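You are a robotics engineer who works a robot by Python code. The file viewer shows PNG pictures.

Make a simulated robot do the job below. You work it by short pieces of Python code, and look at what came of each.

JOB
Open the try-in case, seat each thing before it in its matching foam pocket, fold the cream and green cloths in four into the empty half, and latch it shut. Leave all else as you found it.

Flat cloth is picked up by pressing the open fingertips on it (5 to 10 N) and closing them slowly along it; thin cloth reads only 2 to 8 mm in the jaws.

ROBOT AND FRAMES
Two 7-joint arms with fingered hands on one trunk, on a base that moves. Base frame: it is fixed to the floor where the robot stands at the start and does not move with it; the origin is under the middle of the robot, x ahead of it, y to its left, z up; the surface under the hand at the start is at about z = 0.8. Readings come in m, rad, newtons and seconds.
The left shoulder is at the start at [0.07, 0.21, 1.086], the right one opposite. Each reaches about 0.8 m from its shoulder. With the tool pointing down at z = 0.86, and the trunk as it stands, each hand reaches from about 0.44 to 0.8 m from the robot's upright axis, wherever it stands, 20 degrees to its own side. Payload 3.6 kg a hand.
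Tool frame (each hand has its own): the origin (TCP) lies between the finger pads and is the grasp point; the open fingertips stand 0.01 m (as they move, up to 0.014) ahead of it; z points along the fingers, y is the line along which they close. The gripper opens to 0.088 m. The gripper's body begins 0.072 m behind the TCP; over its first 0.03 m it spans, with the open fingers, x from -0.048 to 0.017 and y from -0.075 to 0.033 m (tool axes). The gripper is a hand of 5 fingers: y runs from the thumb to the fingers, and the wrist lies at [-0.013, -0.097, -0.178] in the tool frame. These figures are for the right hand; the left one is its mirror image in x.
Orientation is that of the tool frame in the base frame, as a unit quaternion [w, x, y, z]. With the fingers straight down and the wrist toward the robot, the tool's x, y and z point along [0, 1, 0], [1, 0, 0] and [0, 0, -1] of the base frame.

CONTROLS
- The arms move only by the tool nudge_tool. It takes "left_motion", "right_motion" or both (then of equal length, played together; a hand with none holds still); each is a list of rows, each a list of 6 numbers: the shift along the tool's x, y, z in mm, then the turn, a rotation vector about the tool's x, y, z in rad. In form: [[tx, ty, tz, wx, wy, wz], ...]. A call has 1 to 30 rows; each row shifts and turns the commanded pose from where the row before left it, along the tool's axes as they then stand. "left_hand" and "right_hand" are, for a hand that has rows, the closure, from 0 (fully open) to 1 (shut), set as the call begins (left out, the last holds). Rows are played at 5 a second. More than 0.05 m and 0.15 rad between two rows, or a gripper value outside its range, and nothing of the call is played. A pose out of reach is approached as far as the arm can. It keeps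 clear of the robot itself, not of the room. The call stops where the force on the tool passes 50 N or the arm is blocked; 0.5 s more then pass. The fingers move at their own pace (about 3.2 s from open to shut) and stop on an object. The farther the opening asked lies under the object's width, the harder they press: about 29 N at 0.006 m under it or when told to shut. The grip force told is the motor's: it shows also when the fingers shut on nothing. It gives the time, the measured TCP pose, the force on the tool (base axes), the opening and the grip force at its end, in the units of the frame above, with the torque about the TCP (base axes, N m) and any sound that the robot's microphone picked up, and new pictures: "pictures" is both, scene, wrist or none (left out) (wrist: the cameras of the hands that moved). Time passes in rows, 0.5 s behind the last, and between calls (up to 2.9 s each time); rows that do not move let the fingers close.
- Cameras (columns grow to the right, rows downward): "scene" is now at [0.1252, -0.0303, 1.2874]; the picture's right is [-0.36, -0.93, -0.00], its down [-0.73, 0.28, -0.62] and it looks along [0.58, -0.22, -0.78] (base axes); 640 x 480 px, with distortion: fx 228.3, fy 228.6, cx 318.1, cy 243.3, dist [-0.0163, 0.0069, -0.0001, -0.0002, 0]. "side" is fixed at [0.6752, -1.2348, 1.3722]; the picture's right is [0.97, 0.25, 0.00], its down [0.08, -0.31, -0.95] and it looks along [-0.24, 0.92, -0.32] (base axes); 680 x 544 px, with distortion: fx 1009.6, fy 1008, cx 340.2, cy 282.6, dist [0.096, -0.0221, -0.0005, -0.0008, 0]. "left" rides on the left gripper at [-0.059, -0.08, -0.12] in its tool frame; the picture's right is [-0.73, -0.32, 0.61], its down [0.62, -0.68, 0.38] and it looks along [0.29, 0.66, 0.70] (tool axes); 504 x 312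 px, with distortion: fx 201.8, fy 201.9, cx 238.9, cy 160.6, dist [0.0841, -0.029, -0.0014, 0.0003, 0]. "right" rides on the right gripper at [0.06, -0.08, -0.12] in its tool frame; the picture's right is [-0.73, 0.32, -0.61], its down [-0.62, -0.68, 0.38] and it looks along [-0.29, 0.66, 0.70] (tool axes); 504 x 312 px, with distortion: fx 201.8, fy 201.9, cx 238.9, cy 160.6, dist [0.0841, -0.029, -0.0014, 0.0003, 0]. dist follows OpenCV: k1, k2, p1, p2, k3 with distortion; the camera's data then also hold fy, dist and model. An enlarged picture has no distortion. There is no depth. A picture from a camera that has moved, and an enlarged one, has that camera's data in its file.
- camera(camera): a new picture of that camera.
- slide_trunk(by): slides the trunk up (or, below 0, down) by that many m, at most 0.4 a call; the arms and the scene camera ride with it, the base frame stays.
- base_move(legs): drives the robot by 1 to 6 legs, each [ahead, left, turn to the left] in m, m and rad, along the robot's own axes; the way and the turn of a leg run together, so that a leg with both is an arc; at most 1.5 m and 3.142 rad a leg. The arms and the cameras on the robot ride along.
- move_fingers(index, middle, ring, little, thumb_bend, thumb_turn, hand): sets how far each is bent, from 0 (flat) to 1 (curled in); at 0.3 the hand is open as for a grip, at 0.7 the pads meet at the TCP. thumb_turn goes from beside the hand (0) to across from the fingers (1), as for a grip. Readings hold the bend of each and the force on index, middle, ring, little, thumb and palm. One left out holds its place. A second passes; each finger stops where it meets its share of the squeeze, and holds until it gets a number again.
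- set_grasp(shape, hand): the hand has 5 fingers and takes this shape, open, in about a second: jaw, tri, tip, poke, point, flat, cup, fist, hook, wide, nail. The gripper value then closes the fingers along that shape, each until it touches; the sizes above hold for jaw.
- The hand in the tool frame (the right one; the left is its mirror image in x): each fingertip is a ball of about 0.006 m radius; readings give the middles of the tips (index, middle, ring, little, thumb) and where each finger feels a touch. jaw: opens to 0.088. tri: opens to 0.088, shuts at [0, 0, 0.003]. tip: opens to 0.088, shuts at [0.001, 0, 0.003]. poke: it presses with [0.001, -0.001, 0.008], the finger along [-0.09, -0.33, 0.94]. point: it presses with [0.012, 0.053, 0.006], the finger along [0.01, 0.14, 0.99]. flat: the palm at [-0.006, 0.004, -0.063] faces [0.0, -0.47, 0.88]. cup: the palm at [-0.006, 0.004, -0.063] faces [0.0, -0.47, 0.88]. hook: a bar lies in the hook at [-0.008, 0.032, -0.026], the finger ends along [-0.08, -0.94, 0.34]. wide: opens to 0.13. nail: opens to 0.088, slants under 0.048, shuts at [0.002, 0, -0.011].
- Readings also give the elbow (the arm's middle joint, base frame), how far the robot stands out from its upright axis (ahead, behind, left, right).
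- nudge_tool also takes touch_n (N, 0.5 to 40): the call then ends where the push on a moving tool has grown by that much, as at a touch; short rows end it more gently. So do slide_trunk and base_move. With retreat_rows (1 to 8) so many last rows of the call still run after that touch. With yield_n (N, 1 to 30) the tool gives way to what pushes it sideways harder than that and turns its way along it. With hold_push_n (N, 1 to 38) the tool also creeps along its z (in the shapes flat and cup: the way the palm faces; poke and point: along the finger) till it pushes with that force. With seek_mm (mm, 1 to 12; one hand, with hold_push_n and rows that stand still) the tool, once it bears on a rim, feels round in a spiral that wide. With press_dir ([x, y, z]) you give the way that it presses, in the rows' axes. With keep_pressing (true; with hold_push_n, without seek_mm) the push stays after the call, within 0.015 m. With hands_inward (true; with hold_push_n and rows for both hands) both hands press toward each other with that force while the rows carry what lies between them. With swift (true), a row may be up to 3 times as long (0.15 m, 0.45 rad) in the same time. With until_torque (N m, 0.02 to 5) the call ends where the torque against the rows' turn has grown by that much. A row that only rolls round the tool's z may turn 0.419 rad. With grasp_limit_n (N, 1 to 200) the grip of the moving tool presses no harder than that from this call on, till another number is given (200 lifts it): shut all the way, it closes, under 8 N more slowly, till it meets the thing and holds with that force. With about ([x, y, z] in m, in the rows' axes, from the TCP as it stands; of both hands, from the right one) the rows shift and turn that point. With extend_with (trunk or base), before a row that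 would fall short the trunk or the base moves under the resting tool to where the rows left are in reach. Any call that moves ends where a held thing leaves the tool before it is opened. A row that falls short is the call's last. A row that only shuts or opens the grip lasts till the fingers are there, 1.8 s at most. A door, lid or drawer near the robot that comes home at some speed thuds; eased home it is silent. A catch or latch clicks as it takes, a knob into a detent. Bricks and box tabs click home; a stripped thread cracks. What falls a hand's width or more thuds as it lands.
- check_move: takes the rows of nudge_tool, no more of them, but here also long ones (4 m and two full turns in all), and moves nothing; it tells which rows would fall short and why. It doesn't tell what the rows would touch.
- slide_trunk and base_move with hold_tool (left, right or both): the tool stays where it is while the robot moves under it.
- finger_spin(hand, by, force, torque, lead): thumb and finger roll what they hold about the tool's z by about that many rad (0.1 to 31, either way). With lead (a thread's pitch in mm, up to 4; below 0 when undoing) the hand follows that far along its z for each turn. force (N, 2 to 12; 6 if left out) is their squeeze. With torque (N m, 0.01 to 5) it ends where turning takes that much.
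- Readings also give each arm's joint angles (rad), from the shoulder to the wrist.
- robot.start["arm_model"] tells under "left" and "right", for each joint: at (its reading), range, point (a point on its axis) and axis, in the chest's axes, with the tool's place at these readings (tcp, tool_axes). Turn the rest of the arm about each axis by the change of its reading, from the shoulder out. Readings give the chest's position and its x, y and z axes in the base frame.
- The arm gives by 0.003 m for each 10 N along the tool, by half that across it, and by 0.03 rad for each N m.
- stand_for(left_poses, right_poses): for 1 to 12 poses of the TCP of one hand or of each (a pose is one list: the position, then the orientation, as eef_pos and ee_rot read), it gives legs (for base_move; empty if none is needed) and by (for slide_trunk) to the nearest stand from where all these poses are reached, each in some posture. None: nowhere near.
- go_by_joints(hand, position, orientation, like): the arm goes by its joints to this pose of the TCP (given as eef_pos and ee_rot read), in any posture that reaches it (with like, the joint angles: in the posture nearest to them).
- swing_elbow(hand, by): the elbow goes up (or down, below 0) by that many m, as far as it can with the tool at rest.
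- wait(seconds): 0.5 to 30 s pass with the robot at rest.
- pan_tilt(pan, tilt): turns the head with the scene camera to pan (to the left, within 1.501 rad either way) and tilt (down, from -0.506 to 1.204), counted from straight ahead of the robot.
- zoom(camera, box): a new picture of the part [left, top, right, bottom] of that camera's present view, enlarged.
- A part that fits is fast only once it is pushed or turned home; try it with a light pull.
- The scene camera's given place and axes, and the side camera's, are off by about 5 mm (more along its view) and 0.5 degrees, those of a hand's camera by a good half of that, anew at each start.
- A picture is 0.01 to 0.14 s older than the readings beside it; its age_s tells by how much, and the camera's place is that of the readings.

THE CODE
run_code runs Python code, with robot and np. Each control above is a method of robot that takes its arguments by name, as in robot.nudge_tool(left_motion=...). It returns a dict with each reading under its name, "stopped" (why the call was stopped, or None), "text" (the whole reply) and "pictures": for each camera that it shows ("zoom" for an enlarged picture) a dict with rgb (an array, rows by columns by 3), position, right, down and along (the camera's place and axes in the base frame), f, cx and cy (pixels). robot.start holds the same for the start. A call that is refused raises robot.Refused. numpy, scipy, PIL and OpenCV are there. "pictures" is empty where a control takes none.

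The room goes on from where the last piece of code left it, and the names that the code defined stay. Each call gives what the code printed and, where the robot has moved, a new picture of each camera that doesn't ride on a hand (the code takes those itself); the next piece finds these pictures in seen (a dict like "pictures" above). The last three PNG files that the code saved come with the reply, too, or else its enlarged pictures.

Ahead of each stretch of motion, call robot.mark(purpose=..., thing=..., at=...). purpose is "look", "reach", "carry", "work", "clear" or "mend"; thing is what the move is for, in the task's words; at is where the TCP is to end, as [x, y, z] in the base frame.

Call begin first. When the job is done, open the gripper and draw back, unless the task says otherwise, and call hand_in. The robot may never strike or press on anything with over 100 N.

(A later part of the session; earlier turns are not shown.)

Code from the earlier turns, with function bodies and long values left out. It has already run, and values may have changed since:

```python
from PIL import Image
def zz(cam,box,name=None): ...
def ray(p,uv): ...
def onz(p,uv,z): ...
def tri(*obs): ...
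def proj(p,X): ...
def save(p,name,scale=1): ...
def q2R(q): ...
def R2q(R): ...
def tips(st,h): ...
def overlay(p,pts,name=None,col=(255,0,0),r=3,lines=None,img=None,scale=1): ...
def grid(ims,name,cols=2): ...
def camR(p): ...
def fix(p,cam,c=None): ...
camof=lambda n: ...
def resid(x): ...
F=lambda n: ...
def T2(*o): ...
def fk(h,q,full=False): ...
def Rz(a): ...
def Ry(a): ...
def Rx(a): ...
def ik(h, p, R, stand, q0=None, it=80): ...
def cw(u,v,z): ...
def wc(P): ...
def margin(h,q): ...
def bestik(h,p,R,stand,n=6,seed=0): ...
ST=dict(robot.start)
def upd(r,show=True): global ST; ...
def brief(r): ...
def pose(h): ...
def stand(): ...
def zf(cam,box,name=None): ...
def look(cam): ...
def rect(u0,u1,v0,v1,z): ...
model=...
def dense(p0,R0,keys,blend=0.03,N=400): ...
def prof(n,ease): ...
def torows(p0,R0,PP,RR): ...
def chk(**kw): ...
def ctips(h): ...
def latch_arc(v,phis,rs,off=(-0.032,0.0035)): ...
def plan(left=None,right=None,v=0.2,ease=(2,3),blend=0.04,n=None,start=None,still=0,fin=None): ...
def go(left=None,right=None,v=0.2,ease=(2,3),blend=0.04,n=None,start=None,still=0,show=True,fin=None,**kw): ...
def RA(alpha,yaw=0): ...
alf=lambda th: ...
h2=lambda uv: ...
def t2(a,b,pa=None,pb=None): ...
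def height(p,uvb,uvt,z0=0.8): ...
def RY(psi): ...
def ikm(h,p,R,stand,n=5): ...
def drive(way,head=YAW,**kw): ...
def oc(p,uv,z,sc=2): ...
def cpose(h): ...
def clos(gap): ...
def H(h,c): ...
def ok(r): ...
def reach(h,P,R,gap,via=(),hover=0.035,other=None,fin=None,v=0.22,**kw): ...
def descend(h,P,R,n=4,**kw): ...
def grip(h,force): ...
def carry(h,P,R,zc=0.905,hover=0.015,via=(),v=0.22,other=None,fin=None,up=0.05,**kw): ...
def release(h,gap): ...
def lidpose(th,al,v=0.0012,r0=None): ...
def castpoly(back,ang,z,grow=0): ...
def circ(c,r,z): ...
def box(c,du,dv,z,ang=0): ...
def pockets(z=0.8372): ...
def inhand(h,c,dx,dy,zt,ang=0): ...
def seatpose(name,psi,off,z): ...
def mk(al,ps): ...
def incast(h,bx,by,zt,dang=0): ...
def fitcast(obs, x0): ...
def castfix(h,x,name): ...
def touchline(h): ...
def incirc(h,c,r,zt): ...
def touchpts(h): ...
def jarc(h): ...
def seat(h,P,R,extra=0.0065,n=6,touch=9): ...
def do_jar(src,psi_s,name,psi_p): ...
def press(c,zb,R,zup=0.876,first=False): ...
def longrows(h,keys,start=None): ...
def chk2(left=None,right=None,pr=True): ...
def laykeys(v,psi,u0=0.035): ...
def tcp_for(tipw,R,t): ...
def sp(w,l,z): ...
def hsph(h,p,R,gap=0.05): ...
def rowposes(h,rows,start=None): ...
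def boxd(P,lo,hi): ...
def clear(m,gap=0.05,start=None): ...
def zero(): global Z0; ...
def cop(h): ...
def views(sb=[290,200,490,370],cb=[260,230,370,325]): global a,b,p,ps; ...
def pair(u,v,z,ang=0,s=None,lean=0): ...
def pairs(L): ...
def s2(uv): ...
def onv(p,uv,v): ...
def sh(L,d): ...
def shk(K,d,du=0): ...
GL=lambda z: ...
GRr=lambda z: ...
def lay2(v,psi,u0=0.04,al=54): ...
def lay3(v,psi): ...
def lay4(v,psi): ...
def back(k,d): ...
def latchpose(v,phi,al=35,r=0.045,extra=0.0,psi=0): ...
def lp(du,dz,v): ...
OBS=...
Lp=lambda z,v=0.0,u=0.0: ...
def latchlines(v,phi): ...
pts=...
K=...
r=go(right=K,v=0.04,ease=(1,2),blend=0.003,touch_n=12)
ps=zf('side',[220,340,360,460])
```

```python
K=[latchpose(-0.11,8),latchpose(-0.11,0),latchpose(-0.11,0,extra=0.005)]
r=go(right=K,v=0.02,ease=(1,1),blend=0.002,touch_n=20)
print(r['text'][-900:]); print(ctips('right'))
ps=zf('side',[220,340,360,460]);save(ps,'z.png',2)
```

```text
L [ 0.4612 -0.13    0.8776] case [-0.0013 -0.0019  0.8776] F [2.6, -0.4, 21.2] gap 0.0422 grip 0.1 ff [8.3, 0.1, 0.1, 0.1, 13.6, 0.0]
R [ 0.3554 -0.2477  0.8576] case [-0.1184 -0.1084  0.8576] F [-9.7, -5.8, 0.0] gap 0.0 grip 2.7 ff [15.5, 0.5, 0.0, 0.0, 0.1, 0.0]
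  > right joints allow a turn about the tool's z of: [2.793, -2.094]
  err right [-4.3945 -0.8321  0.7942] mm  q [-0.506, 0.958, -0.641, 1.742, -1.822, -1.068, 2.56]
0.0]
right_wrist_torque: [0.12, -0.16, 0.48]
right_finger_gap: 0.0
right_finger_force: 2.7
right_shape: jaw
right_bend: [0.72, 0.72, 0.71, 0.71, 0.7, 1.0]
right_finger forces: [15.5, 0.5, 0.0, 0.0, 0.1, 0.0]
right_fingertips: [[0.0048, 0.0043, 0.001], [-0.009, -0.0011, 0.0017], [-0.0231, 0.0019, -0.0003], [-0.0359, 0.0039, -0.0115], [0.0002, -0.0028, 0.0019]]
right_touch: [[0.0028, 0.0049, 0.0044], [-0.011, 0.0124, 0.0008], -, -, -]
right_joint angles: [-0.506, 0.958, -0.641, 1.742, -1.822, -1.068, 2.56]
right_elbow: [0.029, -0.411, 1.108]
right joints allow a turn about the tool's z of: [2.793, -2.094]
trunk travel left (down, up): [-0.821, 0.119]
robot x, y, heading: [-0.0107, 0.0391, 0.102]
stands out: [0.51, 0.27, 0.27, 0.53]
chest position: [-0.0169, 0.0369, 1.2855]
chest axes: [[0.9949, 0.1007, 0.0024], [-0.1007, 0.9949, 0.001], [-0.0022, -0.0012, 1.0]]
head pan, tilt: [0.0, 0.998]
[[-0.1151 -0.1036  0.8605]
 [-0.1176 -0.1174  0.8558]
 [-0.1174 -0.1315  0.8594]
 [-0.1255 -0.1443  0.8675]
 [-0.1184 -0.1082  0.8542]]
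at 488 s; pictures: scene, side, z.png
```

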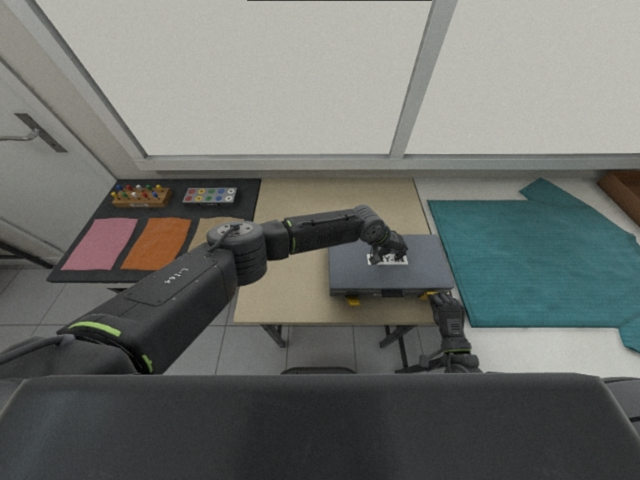

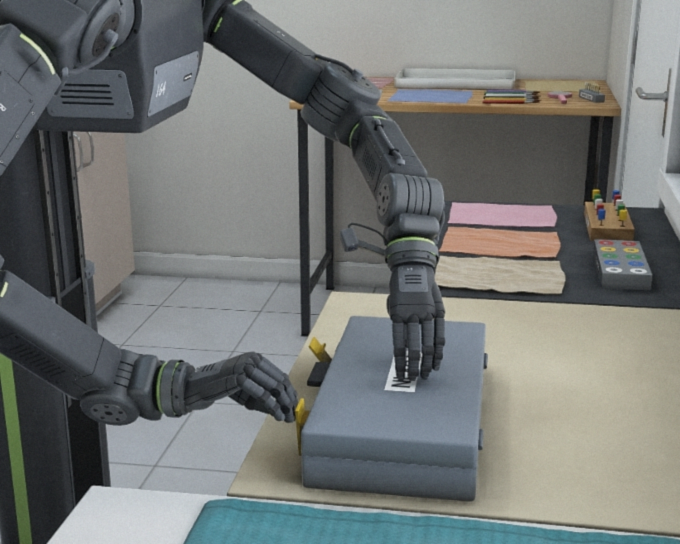

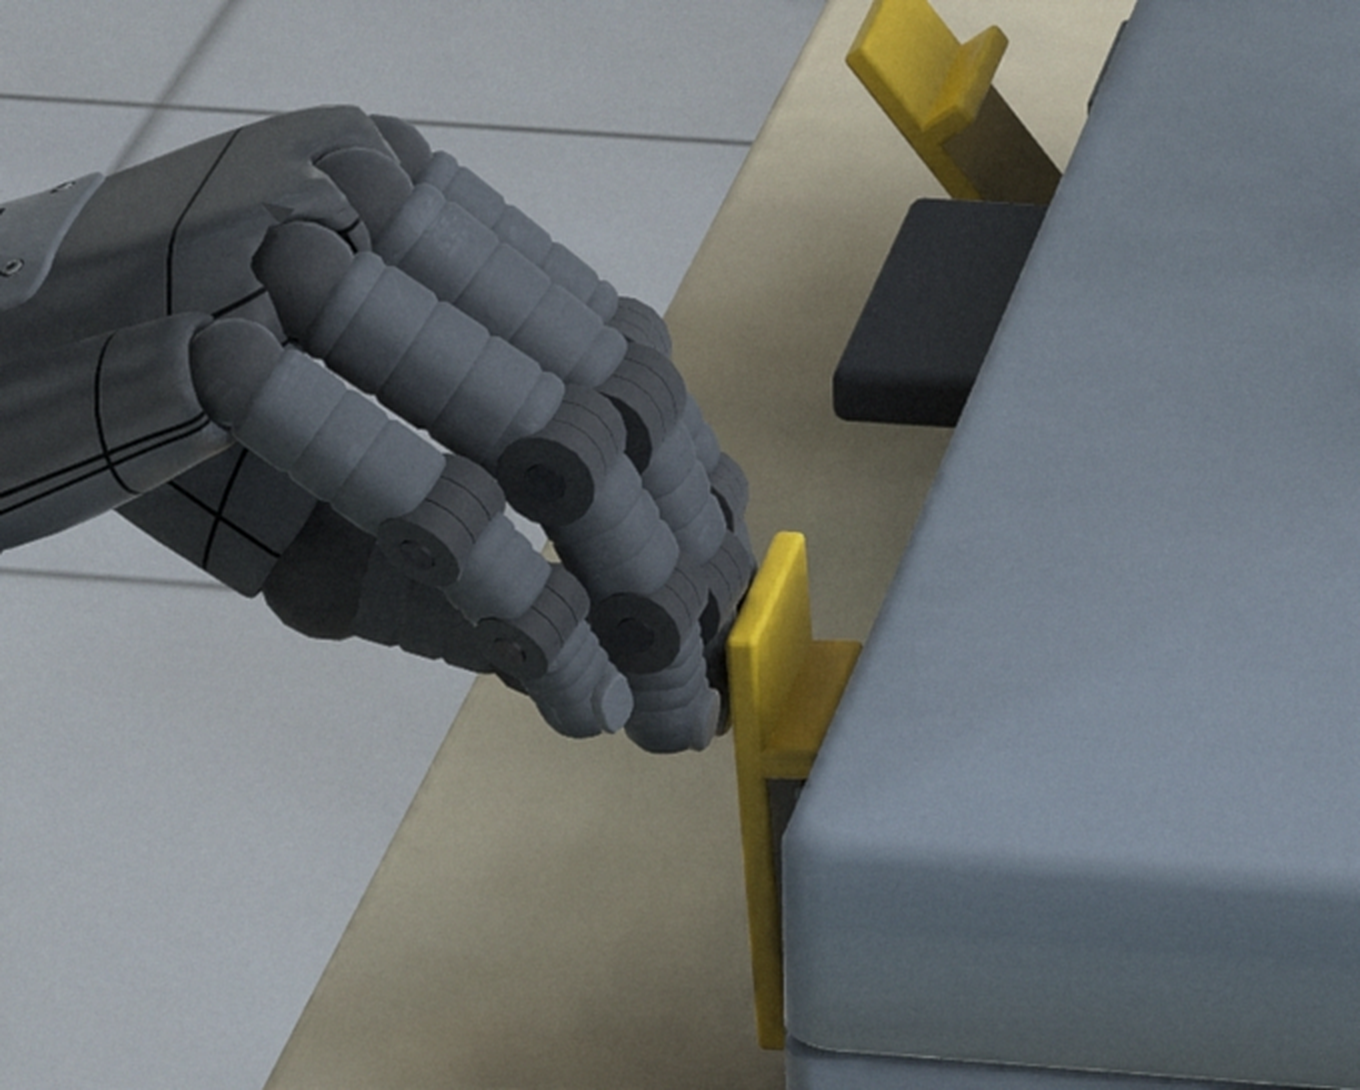

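```python
snd=lambda r:[l for l in r['text'].split('\n') if any(w in l.lower() for w in ('sound','click','hear','thud','micro'))]
print(snd(r), r['text'][:200])
if not snd(r):
    r=go(right=[latchpose(-0.11,0,extra=0.0095)],v=0.01,ease=(1,1),touch_n=14)
    print(snd(r)); print(ctips('right'))
ps=zf('side',[220,340,360,460]);save(ps,'z.png',2)
```

```text
[] clock: 488.0
left_eef_pos: [0.4612, -0.13, 0.8776]
left_ee_rot: [0.007, 0.991, 0.137, 0.0]
left_wrist_force: [2.6, -0.4, 21.2]
left_still pressing with: 22
left_wrist_torque: [0.1, 0.12, 0.01]
left_fi
L [ 0.4604 -0.1303  0.8776] case [-0.0021 -0.0021  0.8776] F [4.3, 0.0, 22.5] gap 0.0425 grip 0.6 ff [8.4, 0.0, 0.0, 0.1, 14.6, 0.0]
R [ 0.3595 -0.2472  0.8589] case [-0.1142 -0.1083  0.8589] F [-14.0, -7.8, 3.0] gap 0.0037 grip 3.2 ff [16.0, 2.2, 0.0, 0.0, 0.0, 0.0]
  > right joints allow a turn about the tool's z of: [2.793, -2.094]
  > heard: click
  err right [-4.7718 -0.7829  2.0942] mm  q [-0.497, 0.955, -0.634, 1.749, -1.805, -1.056, 2.553]
['heard: click']
[[-0.1133 -0.1034  0.8607]
 [-0.1133 -0.1169  0.8559]
 [-0.1136 -0.1314  0.8605]
 [-0.1217 -0.1442  0.8685]
 [-0.1169 -0.1094  0.8549]]
at 490 s; pictures: scene, side, z.png
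```

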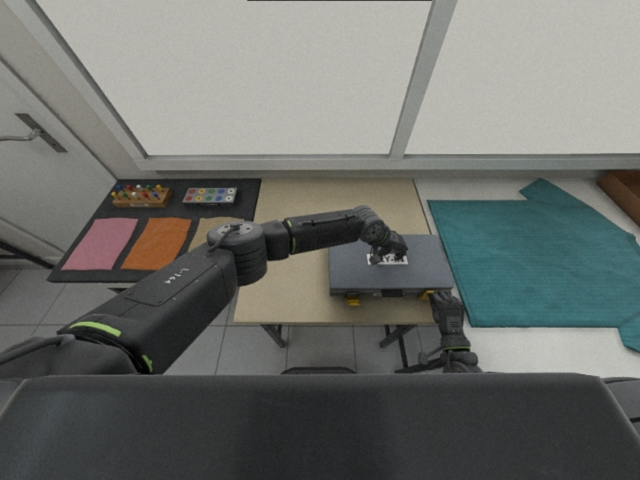

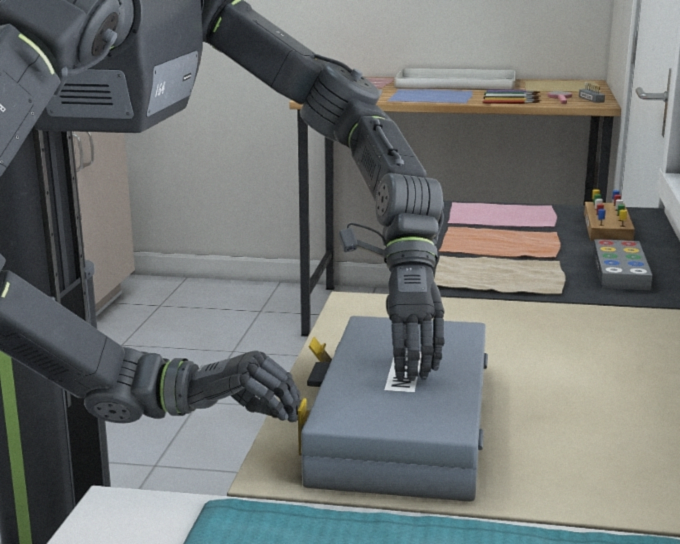

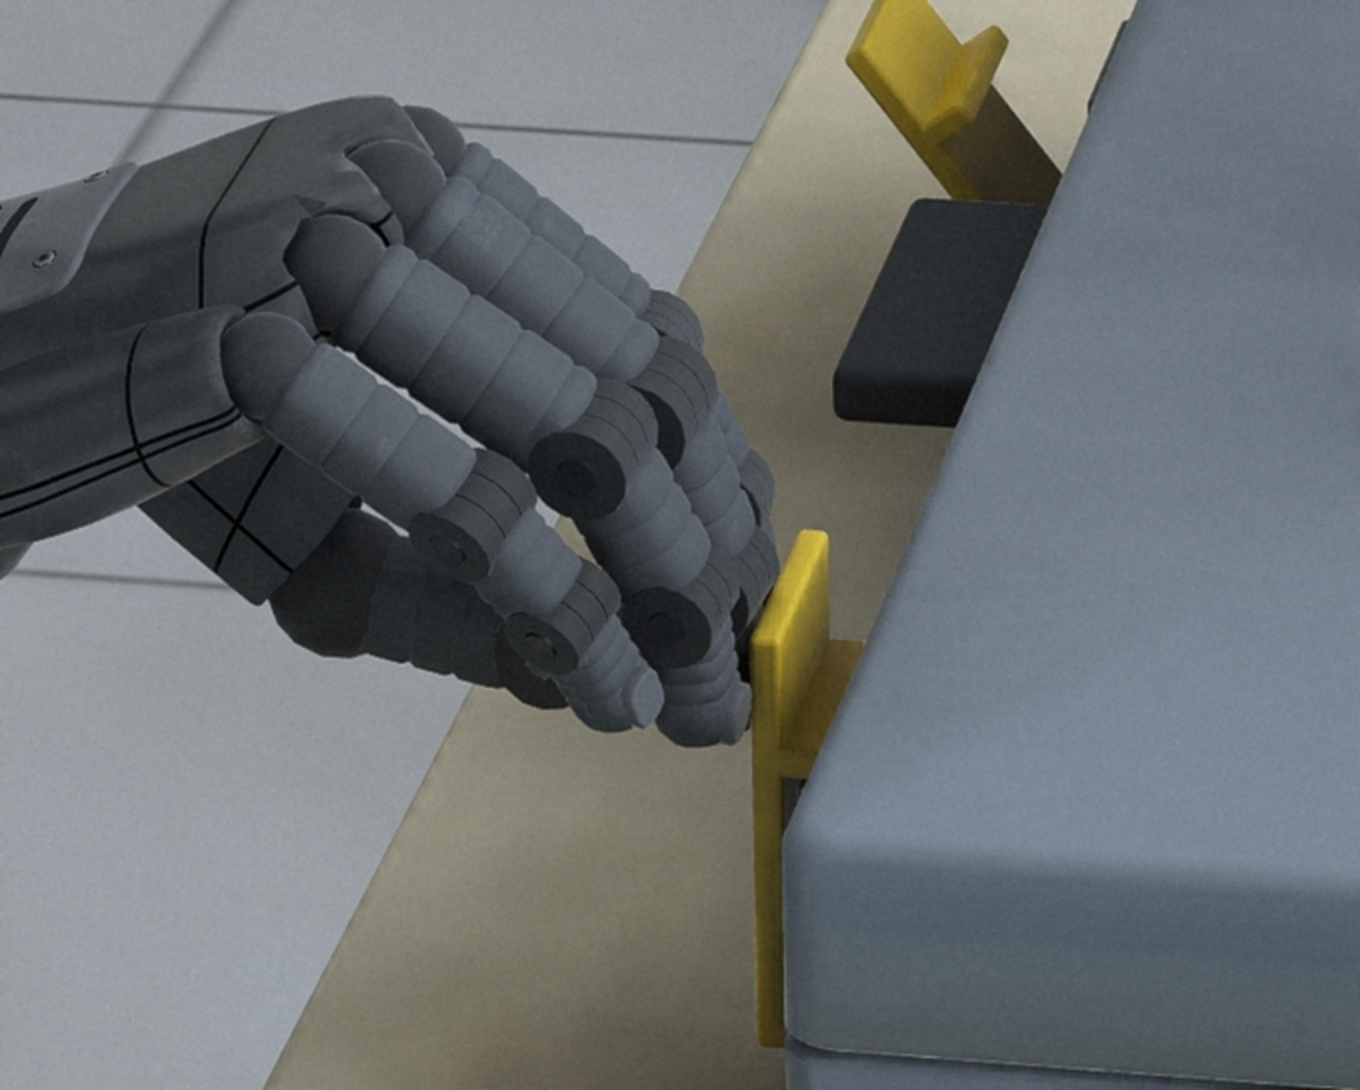

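```python
OBS['latchR']=((-0.107,-0.127,0.8),(-0.093,-0.093,0.869))
K=[(cw(-0.145,-0.102,0.855),RA(35)),(cw(-0.161,0.0,0.847),RA(35)),(cw(-0.163,0.095,0.838),RA(35)),(cw(-0.154,0.112,0.836),RA(35))]
m=plan(right=K,v=0.16,blend=0.025);cm=robot.check_move(**m);print(len(m['right_motion']),cm['text'][:200]);clear(m,0.004)
if cm['text'].startswith('every row'):
    robot.mark(purpose='reach',thing='left latch of the try-in case',at=[float(x) for x in K[-1][0]])
    r=go(right=K,v=0.16,blend=0.025)
    print(snd(r),[l for l in r['text'].split('\n') if 'press' in l]); print(ctips('right'))
ps=zf('side',[240,300,420,460]);save(ps,'z.png',2)
```

```text
11 every row is in reach
right fingertips at the last pose, as now bent (base frame): [[0.3, -0.028, 0.836], [0.301, -0.042, 0.832], [0.303, -0.056, 0.836], [0.297, -0.07, 0.844], [0.297, -0.034, 0.831]]
clearance mm: {'l-case': (-2, 0), 'r-case': (17, 0), 'r-latchR': (3, 0), 'r-latchL': (7, 10)}
L [ 0.4617 -0.1302  0.8776] case [-0.0008 -0.0021  0.8776] F [0.8, -1.0, 22.1] gap 0.0424 grip 0.1 ff [8.1, 0.0, 0.1, 0.1, 14.8, 0.1]
R [ 0.2995 -0.0327  0.8348] case [-0.1524  0.1111  0.8348] F [1.2, -3.9, -0.8] gap 0.0003 grip 2.6 ff [0.0, 0.0, 0.0, 0.0, 0.0, 0.0]
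  > right joints allow a turn about the tool's z of: [1.745, -1.222]
  err right [ 1.6462 -0.7075 -1.2   ] mm  q [-0.435, 0.431, -0.853, 1.695, -1.988, -1.056, 2.142]
[] ['left_still pressing with: 22']
[[-0.1483  0.1168  0.8346]
 [-0.1481  0.1014  0.8349]
 [-0.1516  0.088   0.8366]
 [-0.1596  0.0753  0.8448]
 [-0.1552  0.1098  0.8316]]
at 492 s; pictures: scene, side, z.png
```

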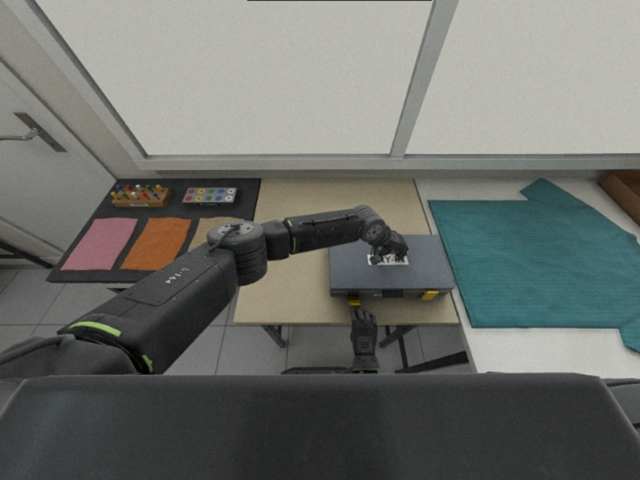

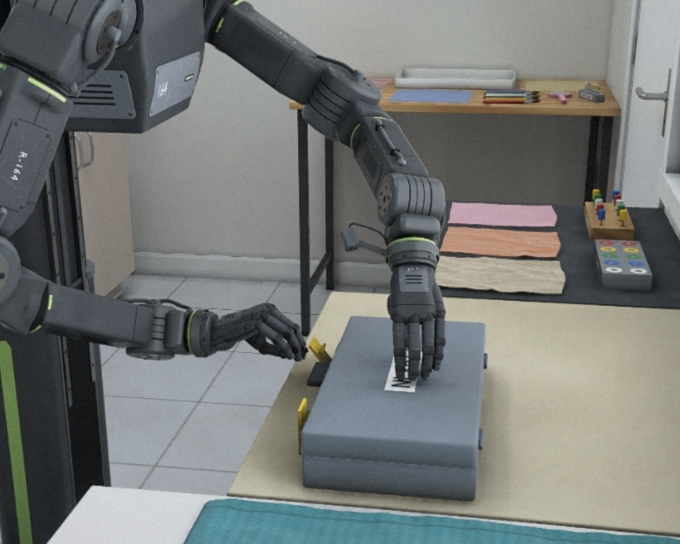

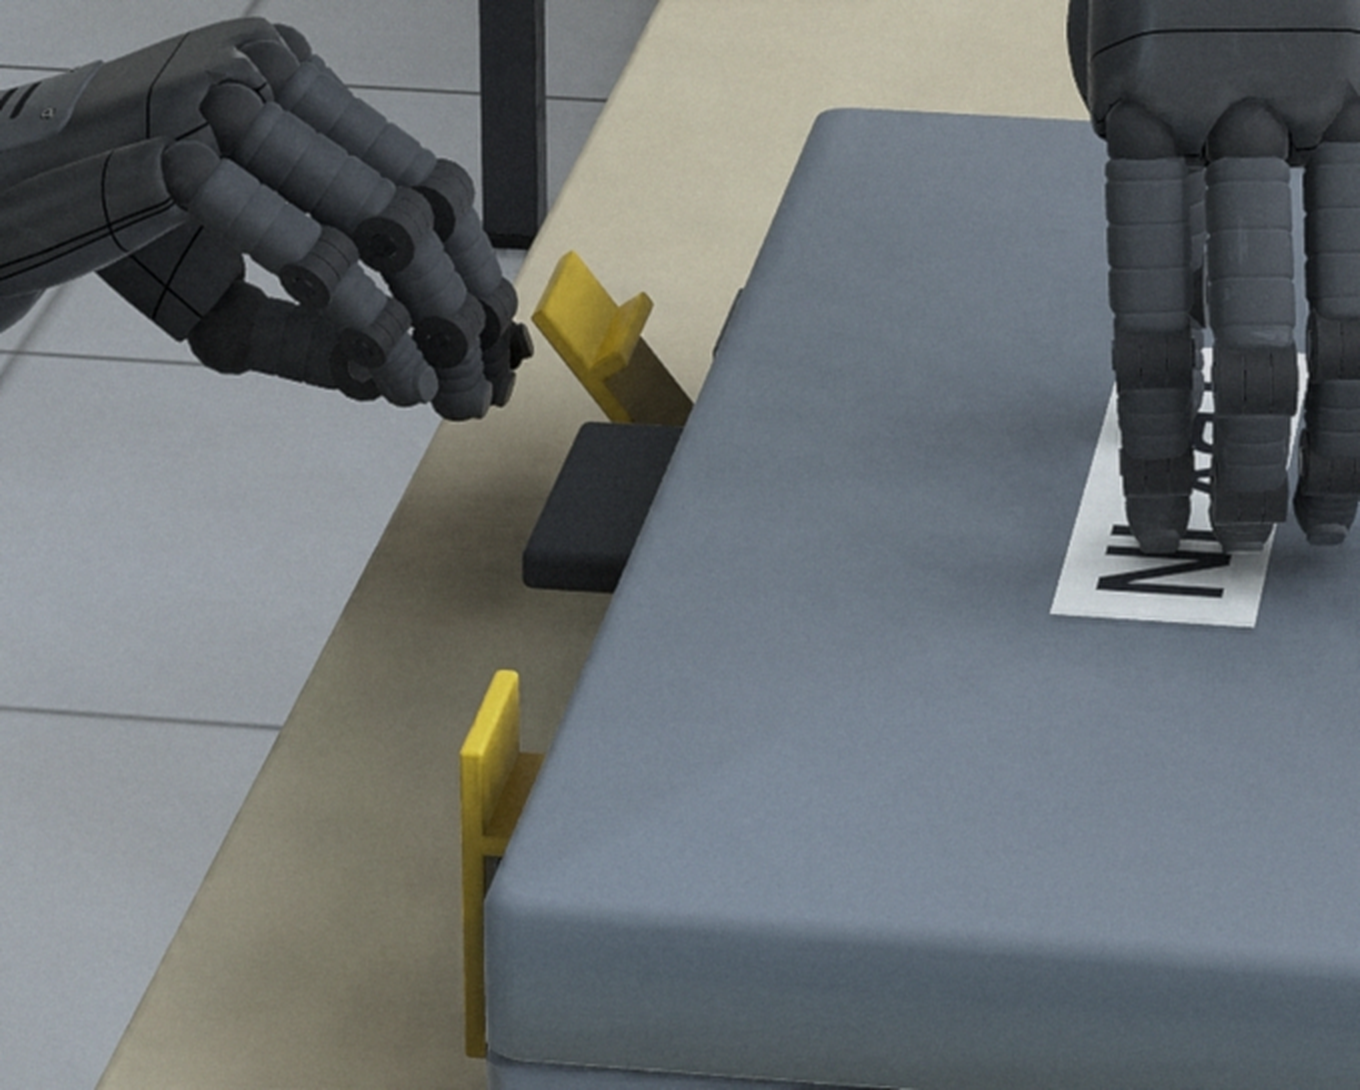

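```python
robot.mark(purpose='work',thing='close the left latch',at=[float(x) for x in latchpose(0.11,0,extra=0.005)[0]])
K=[latchpose(0.11,35),latchpose(0.11,22),latchpose(0.11,10),latchpose(0.11,0),latchpose(0.11,0,extra=0.0095)]
r=go(right=K,v=0.04,ease=(1,3),blend=0.002,touch_n=25)
print(snd(r),[l for l in r['text'].split('\n') if 'press' in l]); print(ctips('right'))
ps=zf('side',[240,300,420,460]);save(ps,'z.png',2)
```

```text
L [ 0.4611 -0.1303  0.8776] case [-0.0014 -0.0022  0.8776] F [2.7, -0.7, 21.3] gap 0.0425 grip 0.8 ff [7.8, 0.0, 0.0, 0.0, 14.2, 0.0]
R [ 0.3371 -0.028   0.8582] case [-0.1146  0.112   0.8582] F [-8.0, -5.9, 1.3] gap 0.0 grip 3.8 ff [8.1, 6.6, 0.1, 0.0, 0.0, 0.0]
  > right joints allow a turn about the tool's z of: [1.571, -1.047]
  > heard: click
  err right [-5.1305 -0.476   1.3942] mm  q [-0.391, 0.426, -0.805, 1.777, -1.897, -0.956, 2.044]
['heard: click'] ['left_still pressing with: 22']
[[-0.1139  0.1168  0.8563]
 [-0.114   0.1029  0.8557]
 [-0.1137  0.0889  0.86  ]
 [-0.1217  0.0761  0.8681]
 [-0.1176  0.1101  0.853 ]]
at 495 s; pictures: scene, side, z.png
```

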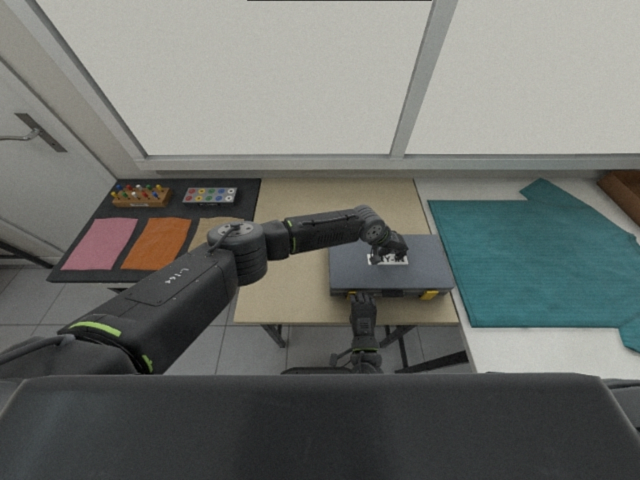

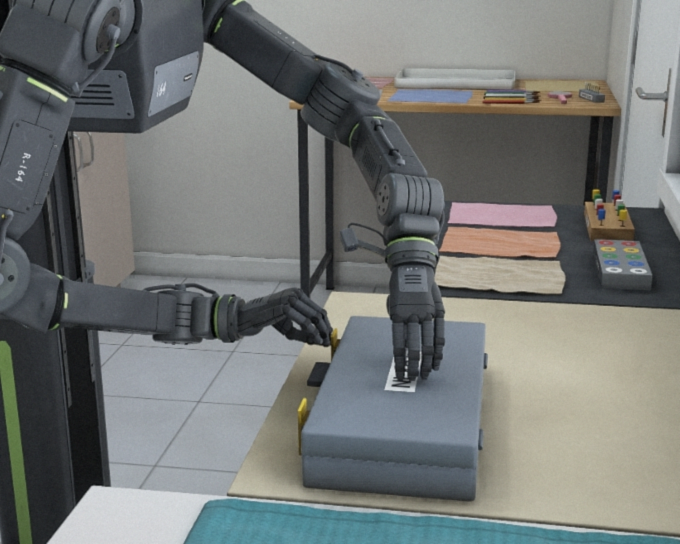

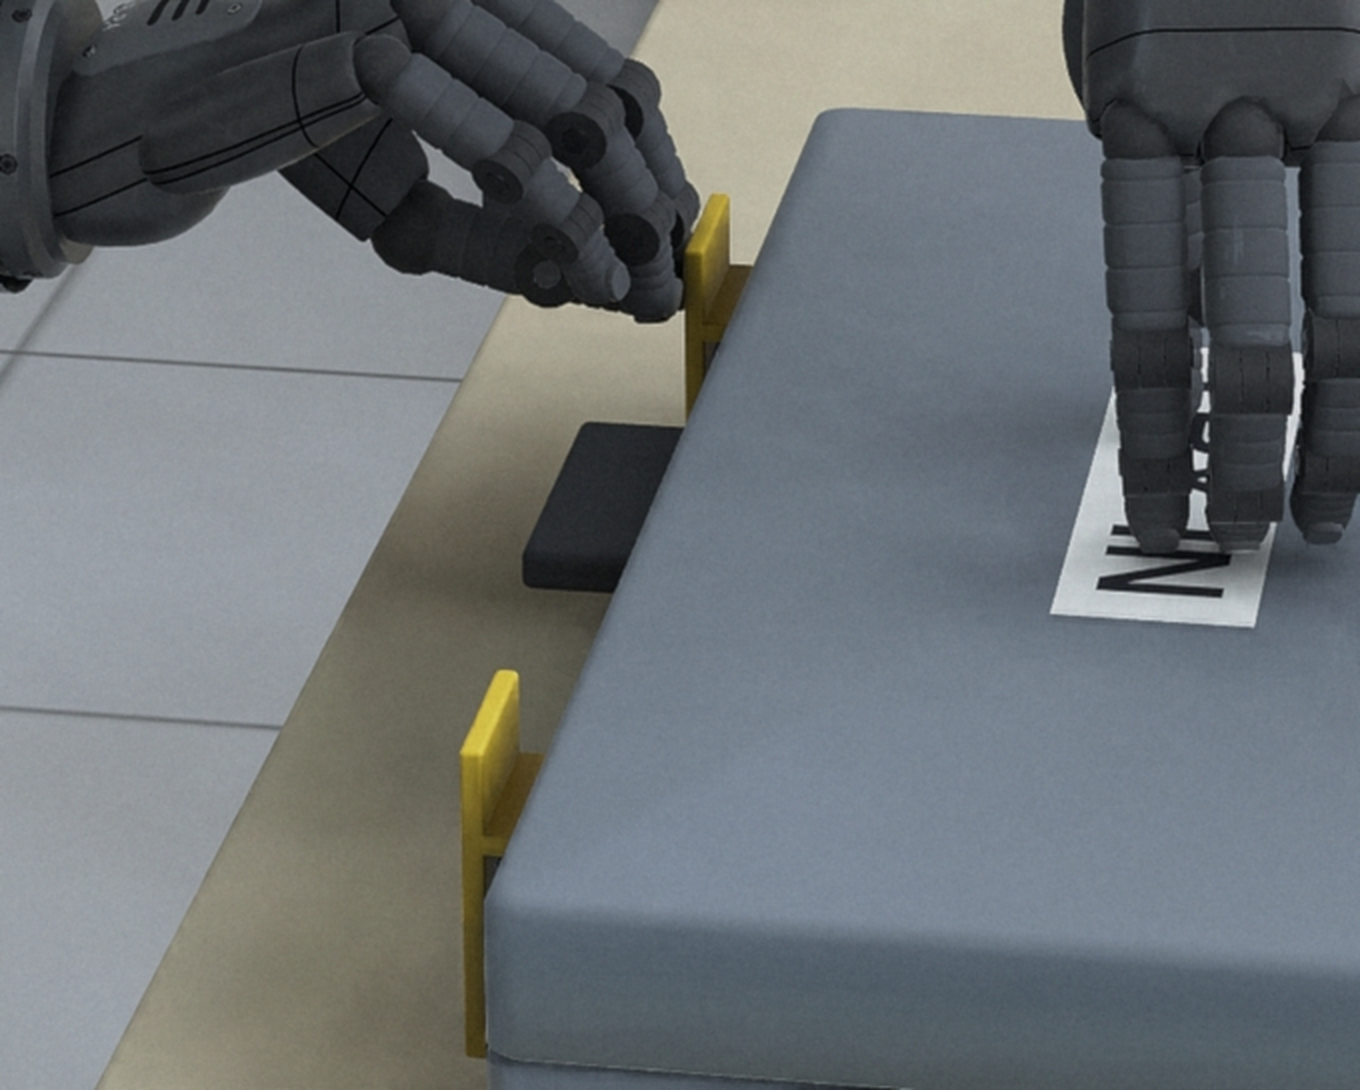

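```python
L1=[(cw(0,0.003,0.905),RA(89,-80))];R1=[(cw(-0.148,0.105,0.875),RA(35))]
L2=[(cw(-0.01,0.10,0.97),RA(88,-75)),(cw(-0.04,0.30,1.01),RA(85,-55))];R2=[(cw(-0.18,0.06,0.92),RA(40)),(cw(-0.19,-0.04,0.99),RA(50))]
st={'left':L1[0],'right':R1[0]}
m1=plan(left=L1,right=R1,v=0.1,ease=(2,0));m2=plan(left=L2,right=R2,v=0.2,ease=(0,3),start=st)
mm={k:m1[k]+m2[k] for k in m1};cm=robot.check_move(**mm);print(len(mm['left_motion']),cm['text'][:300]);clear(m2,0.088,start=st)
```

```text
14 right hand would fall short: row 13, 14 (row 13: joint 4 at its end (1 is at the shoulder); short by 0.01 m and 0.017 rad; the last pose is in reach with the trunk moved by 0.05 m; with extend_with the robot looks for a place from which the rows are in reach)
left fingertips at the last pose, as now
clearance mm: {}
at 495 s; pictures: scene, side
```

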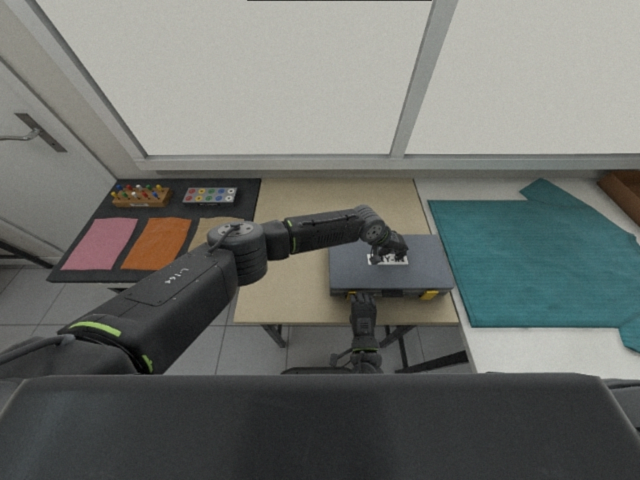

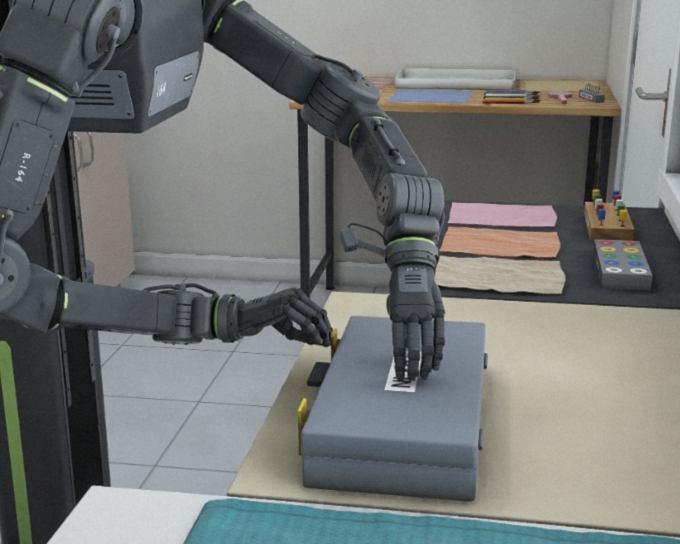

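```python
R2=[(cw(-0.178,0.05,0.92),RA(38)),(cw(-0.18,-0.13,0.98),RA(45,-10))]
m2=plan(left=L2,right=R2,v=0.2,ease=(0,3),start=st)
mm={k:m1[k]+m2[k] for k in m1};cm=robot.check_move(**mm);print(len(mm['left_motion']),cm['text'][:300]);clear(m2,0.088,start=st)
if cm['text'].startswith('every row'):
    robot.mark(purpose='clear',thing='try-in case',at=[float(x) for x in R2[-1][0]])
    r=go(left=L1,right=R1,v=0.1,ease=(2,0));print(snd(r))
    if not r['stopped']:
        r=go(left=L2,right=R2,v=0.2,ease=(1,3),left_hand=0.0,right_hand=0.0);print(snd(r))
ps=zf('side',[260,300,540,520]);save(ps,'z.png',2)
p=zf('scene',[315,215,465,320]);save(p,'z2.png',2)
```

```text
14 every row is in reach
left fingertips at the last pose, as now bent (base frame): [[0.408, 0.145, 1.006], [0.42, 0.152, 1.006], [0.431, 0.161, 1.008], [0.442, 0.168, 1.02], [0.379, 0.187, 1.004]]
right fingertips at the last pose, as now bent (base frame): [[0.301, -0.272, 0.977], [0.3, -0.286, 0.97
clearance mm: {}
STOPPED: stopped in row 4 (left hand): the held thing left the tool; the commanded pose is now the measured one
L [ 0.4633 -0.1229  0.9017] case [0.0015 0.005  0.9017] F [-0.2, -0.3, -0.6] gap 0.0479 grip 0.0 ff [0.0, 0.0, 0.0, 0.0, 0.0, 0.0]
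R [ 0.309  -0.0395  0.8739] case [-0.1437  0.1034  0.8739] F [1.7, -3.3, -0.9] gap 0.0 grip 3.2 ff [0.0, 0.0, 0.0, 0.0, 0.0, 0.0]
  > left joints allow a turn about the tool's z of: [0.524, -1.396]
  > right joints allow a turn about the tool's z of: [1.745, -1.047]
  > stopped in row 4 (left hand): the held thing left the tool; the commanded pose is now the measured one
  err left [ 1.3006  2.1151 -3.3   ] mm  q [1.086, -0.091, -1.583, 1.114, 1.257, -0.742, -0.222]
  err right [ 4.4751 -1.1439 -1.1   ] mm  q [-0.483, 0.487, -0.815, 1.883, -1.913, -0.997, 2.028]
[]
at 497 s; pictures: scene, side, z.png, z2.png
```

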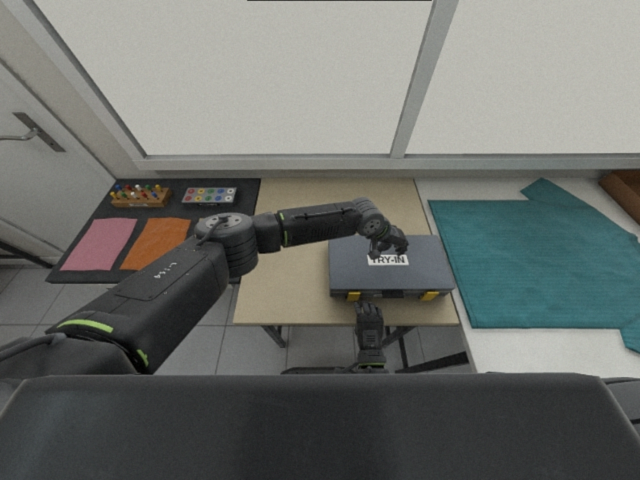

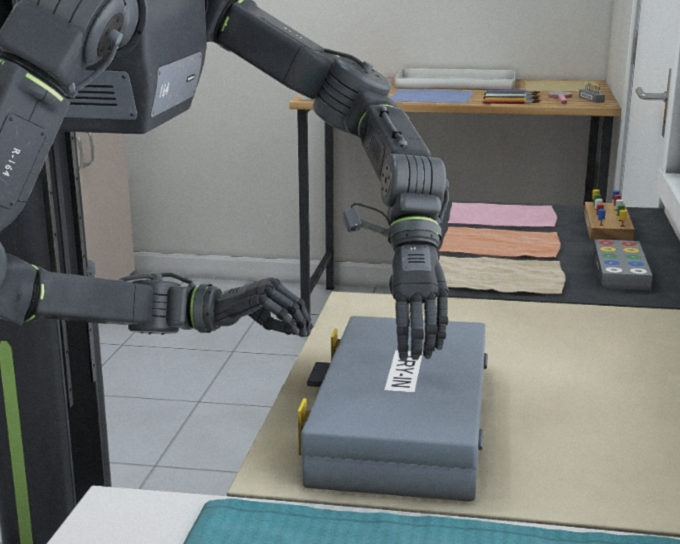

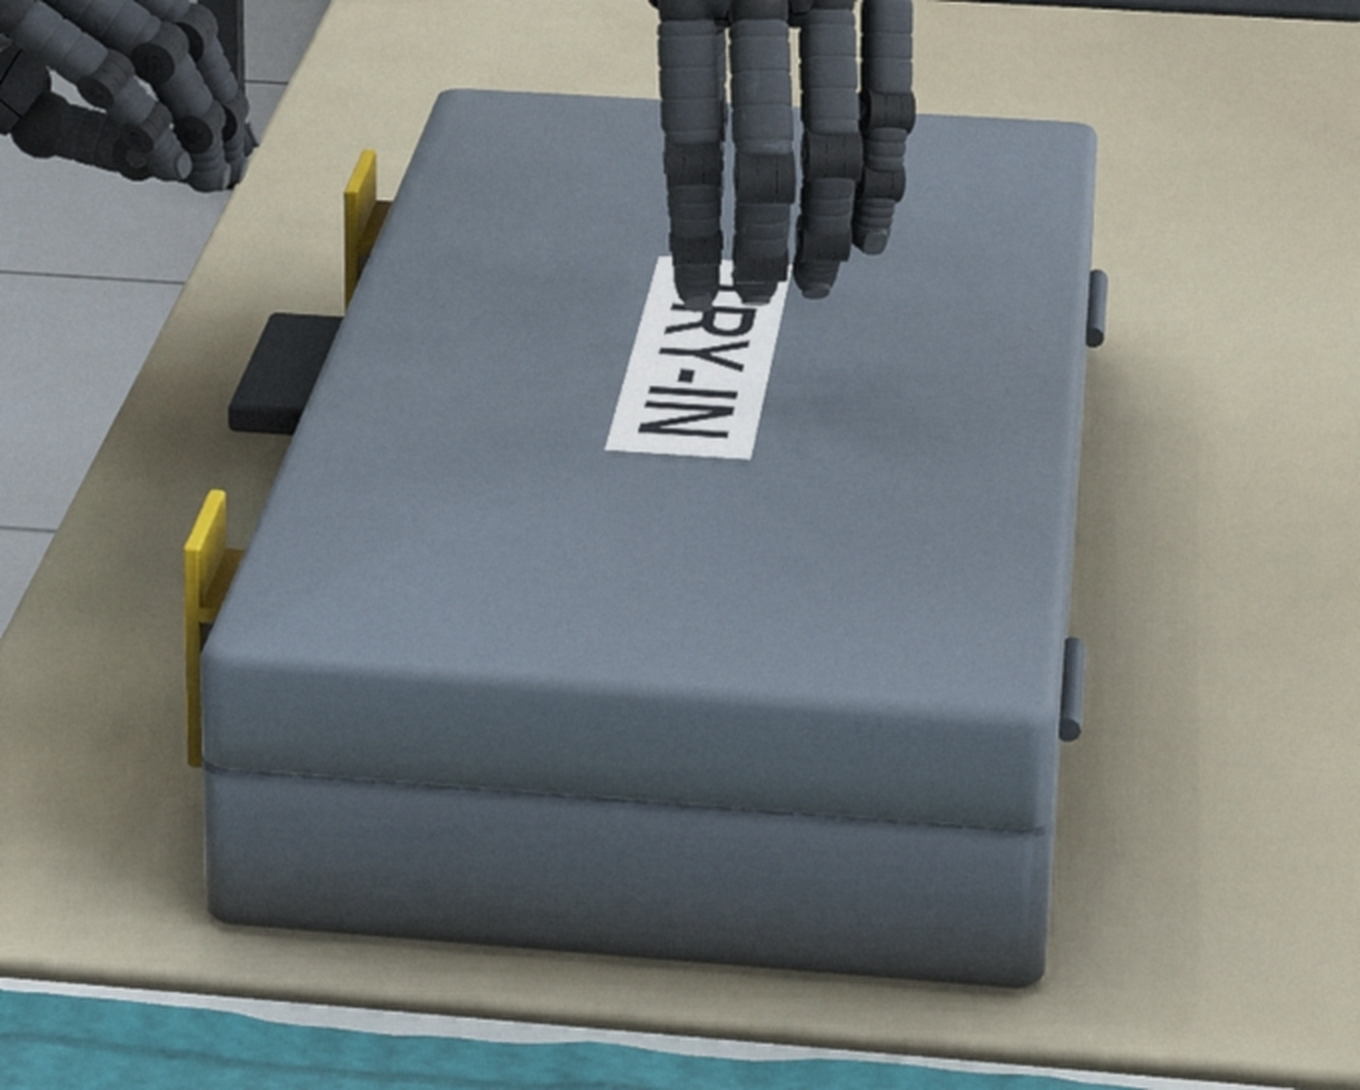

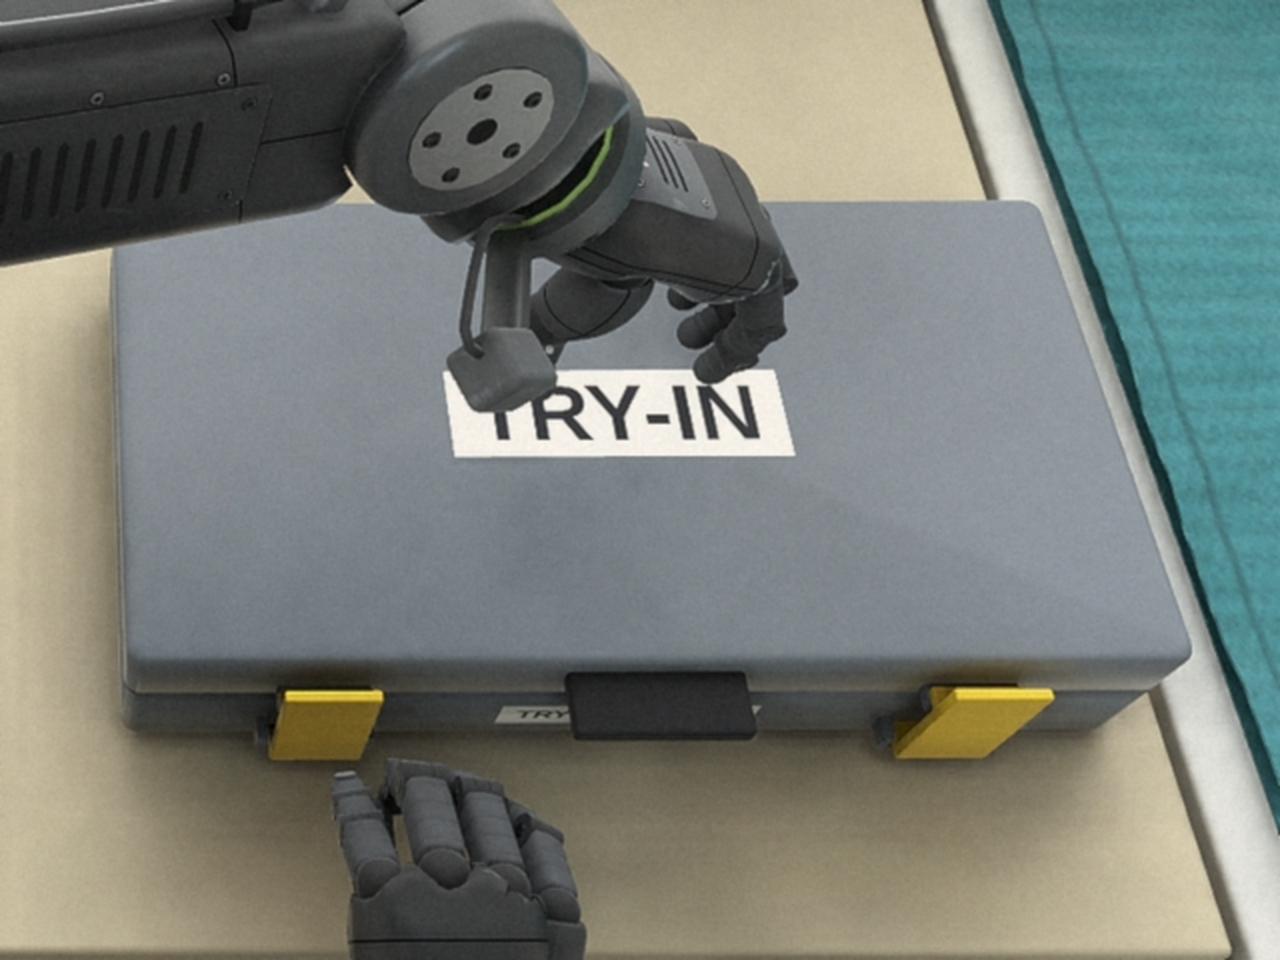

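```python
r=go(left=L2,right=R2,v=0.2,ease=(2,3),left_hand=0.0,right_hand=0.0);print(snd(r))
ps=zf('side',[260,300,540,520]);overlay(ps,None,'z.png',lines=model,scale=2)
p=zf('scene',[40,150,480,400]);save(p,'z2.png',2)
Image.fromarray(robot.start['pictures']['side']['rgb']).save('s0.png') if 'side' in robot.start['pictures'] else print(robot.start['pictures'].keys())
```

```text
L [0.3923 0.1665 1.0095] case [-0.0401  0.3     1.0095] F [0.3, 0.0, -0.6] gap 0.0822 grip 0.0 ff [0.0, 0.1, 0.0, 0.0, 0.0, 0.1]
R [ 0.295  -0.2751  0.9809] case [-0.1812 -0.1296  0.9809] F [1.0, -2.8, -0.9] gap 0.0808 grip 0.0 ff [0.0, 0.0, 0.0, 0.0, 0.0, 0.1]
  > left joints allow a turn about the tool's z of: [3.491, -0.873]
  > right joints allow a turn about the tool's z of: [0.175, 0.0]
  err left [-0.1448  0.017  -0.5   ] mm  q [1.107, 0.993, -1.442, 2.243, 0.956, -0.824, 0.386]
  err right [-1.2301  0.2798  0.9   ] mm  q [-1.159, 0.234, 0.365, 2.4, -2.023, -0.169, 2.487]
[]
at 502 s; pictures: scene, side, z.png, z2.png, s0.png
```

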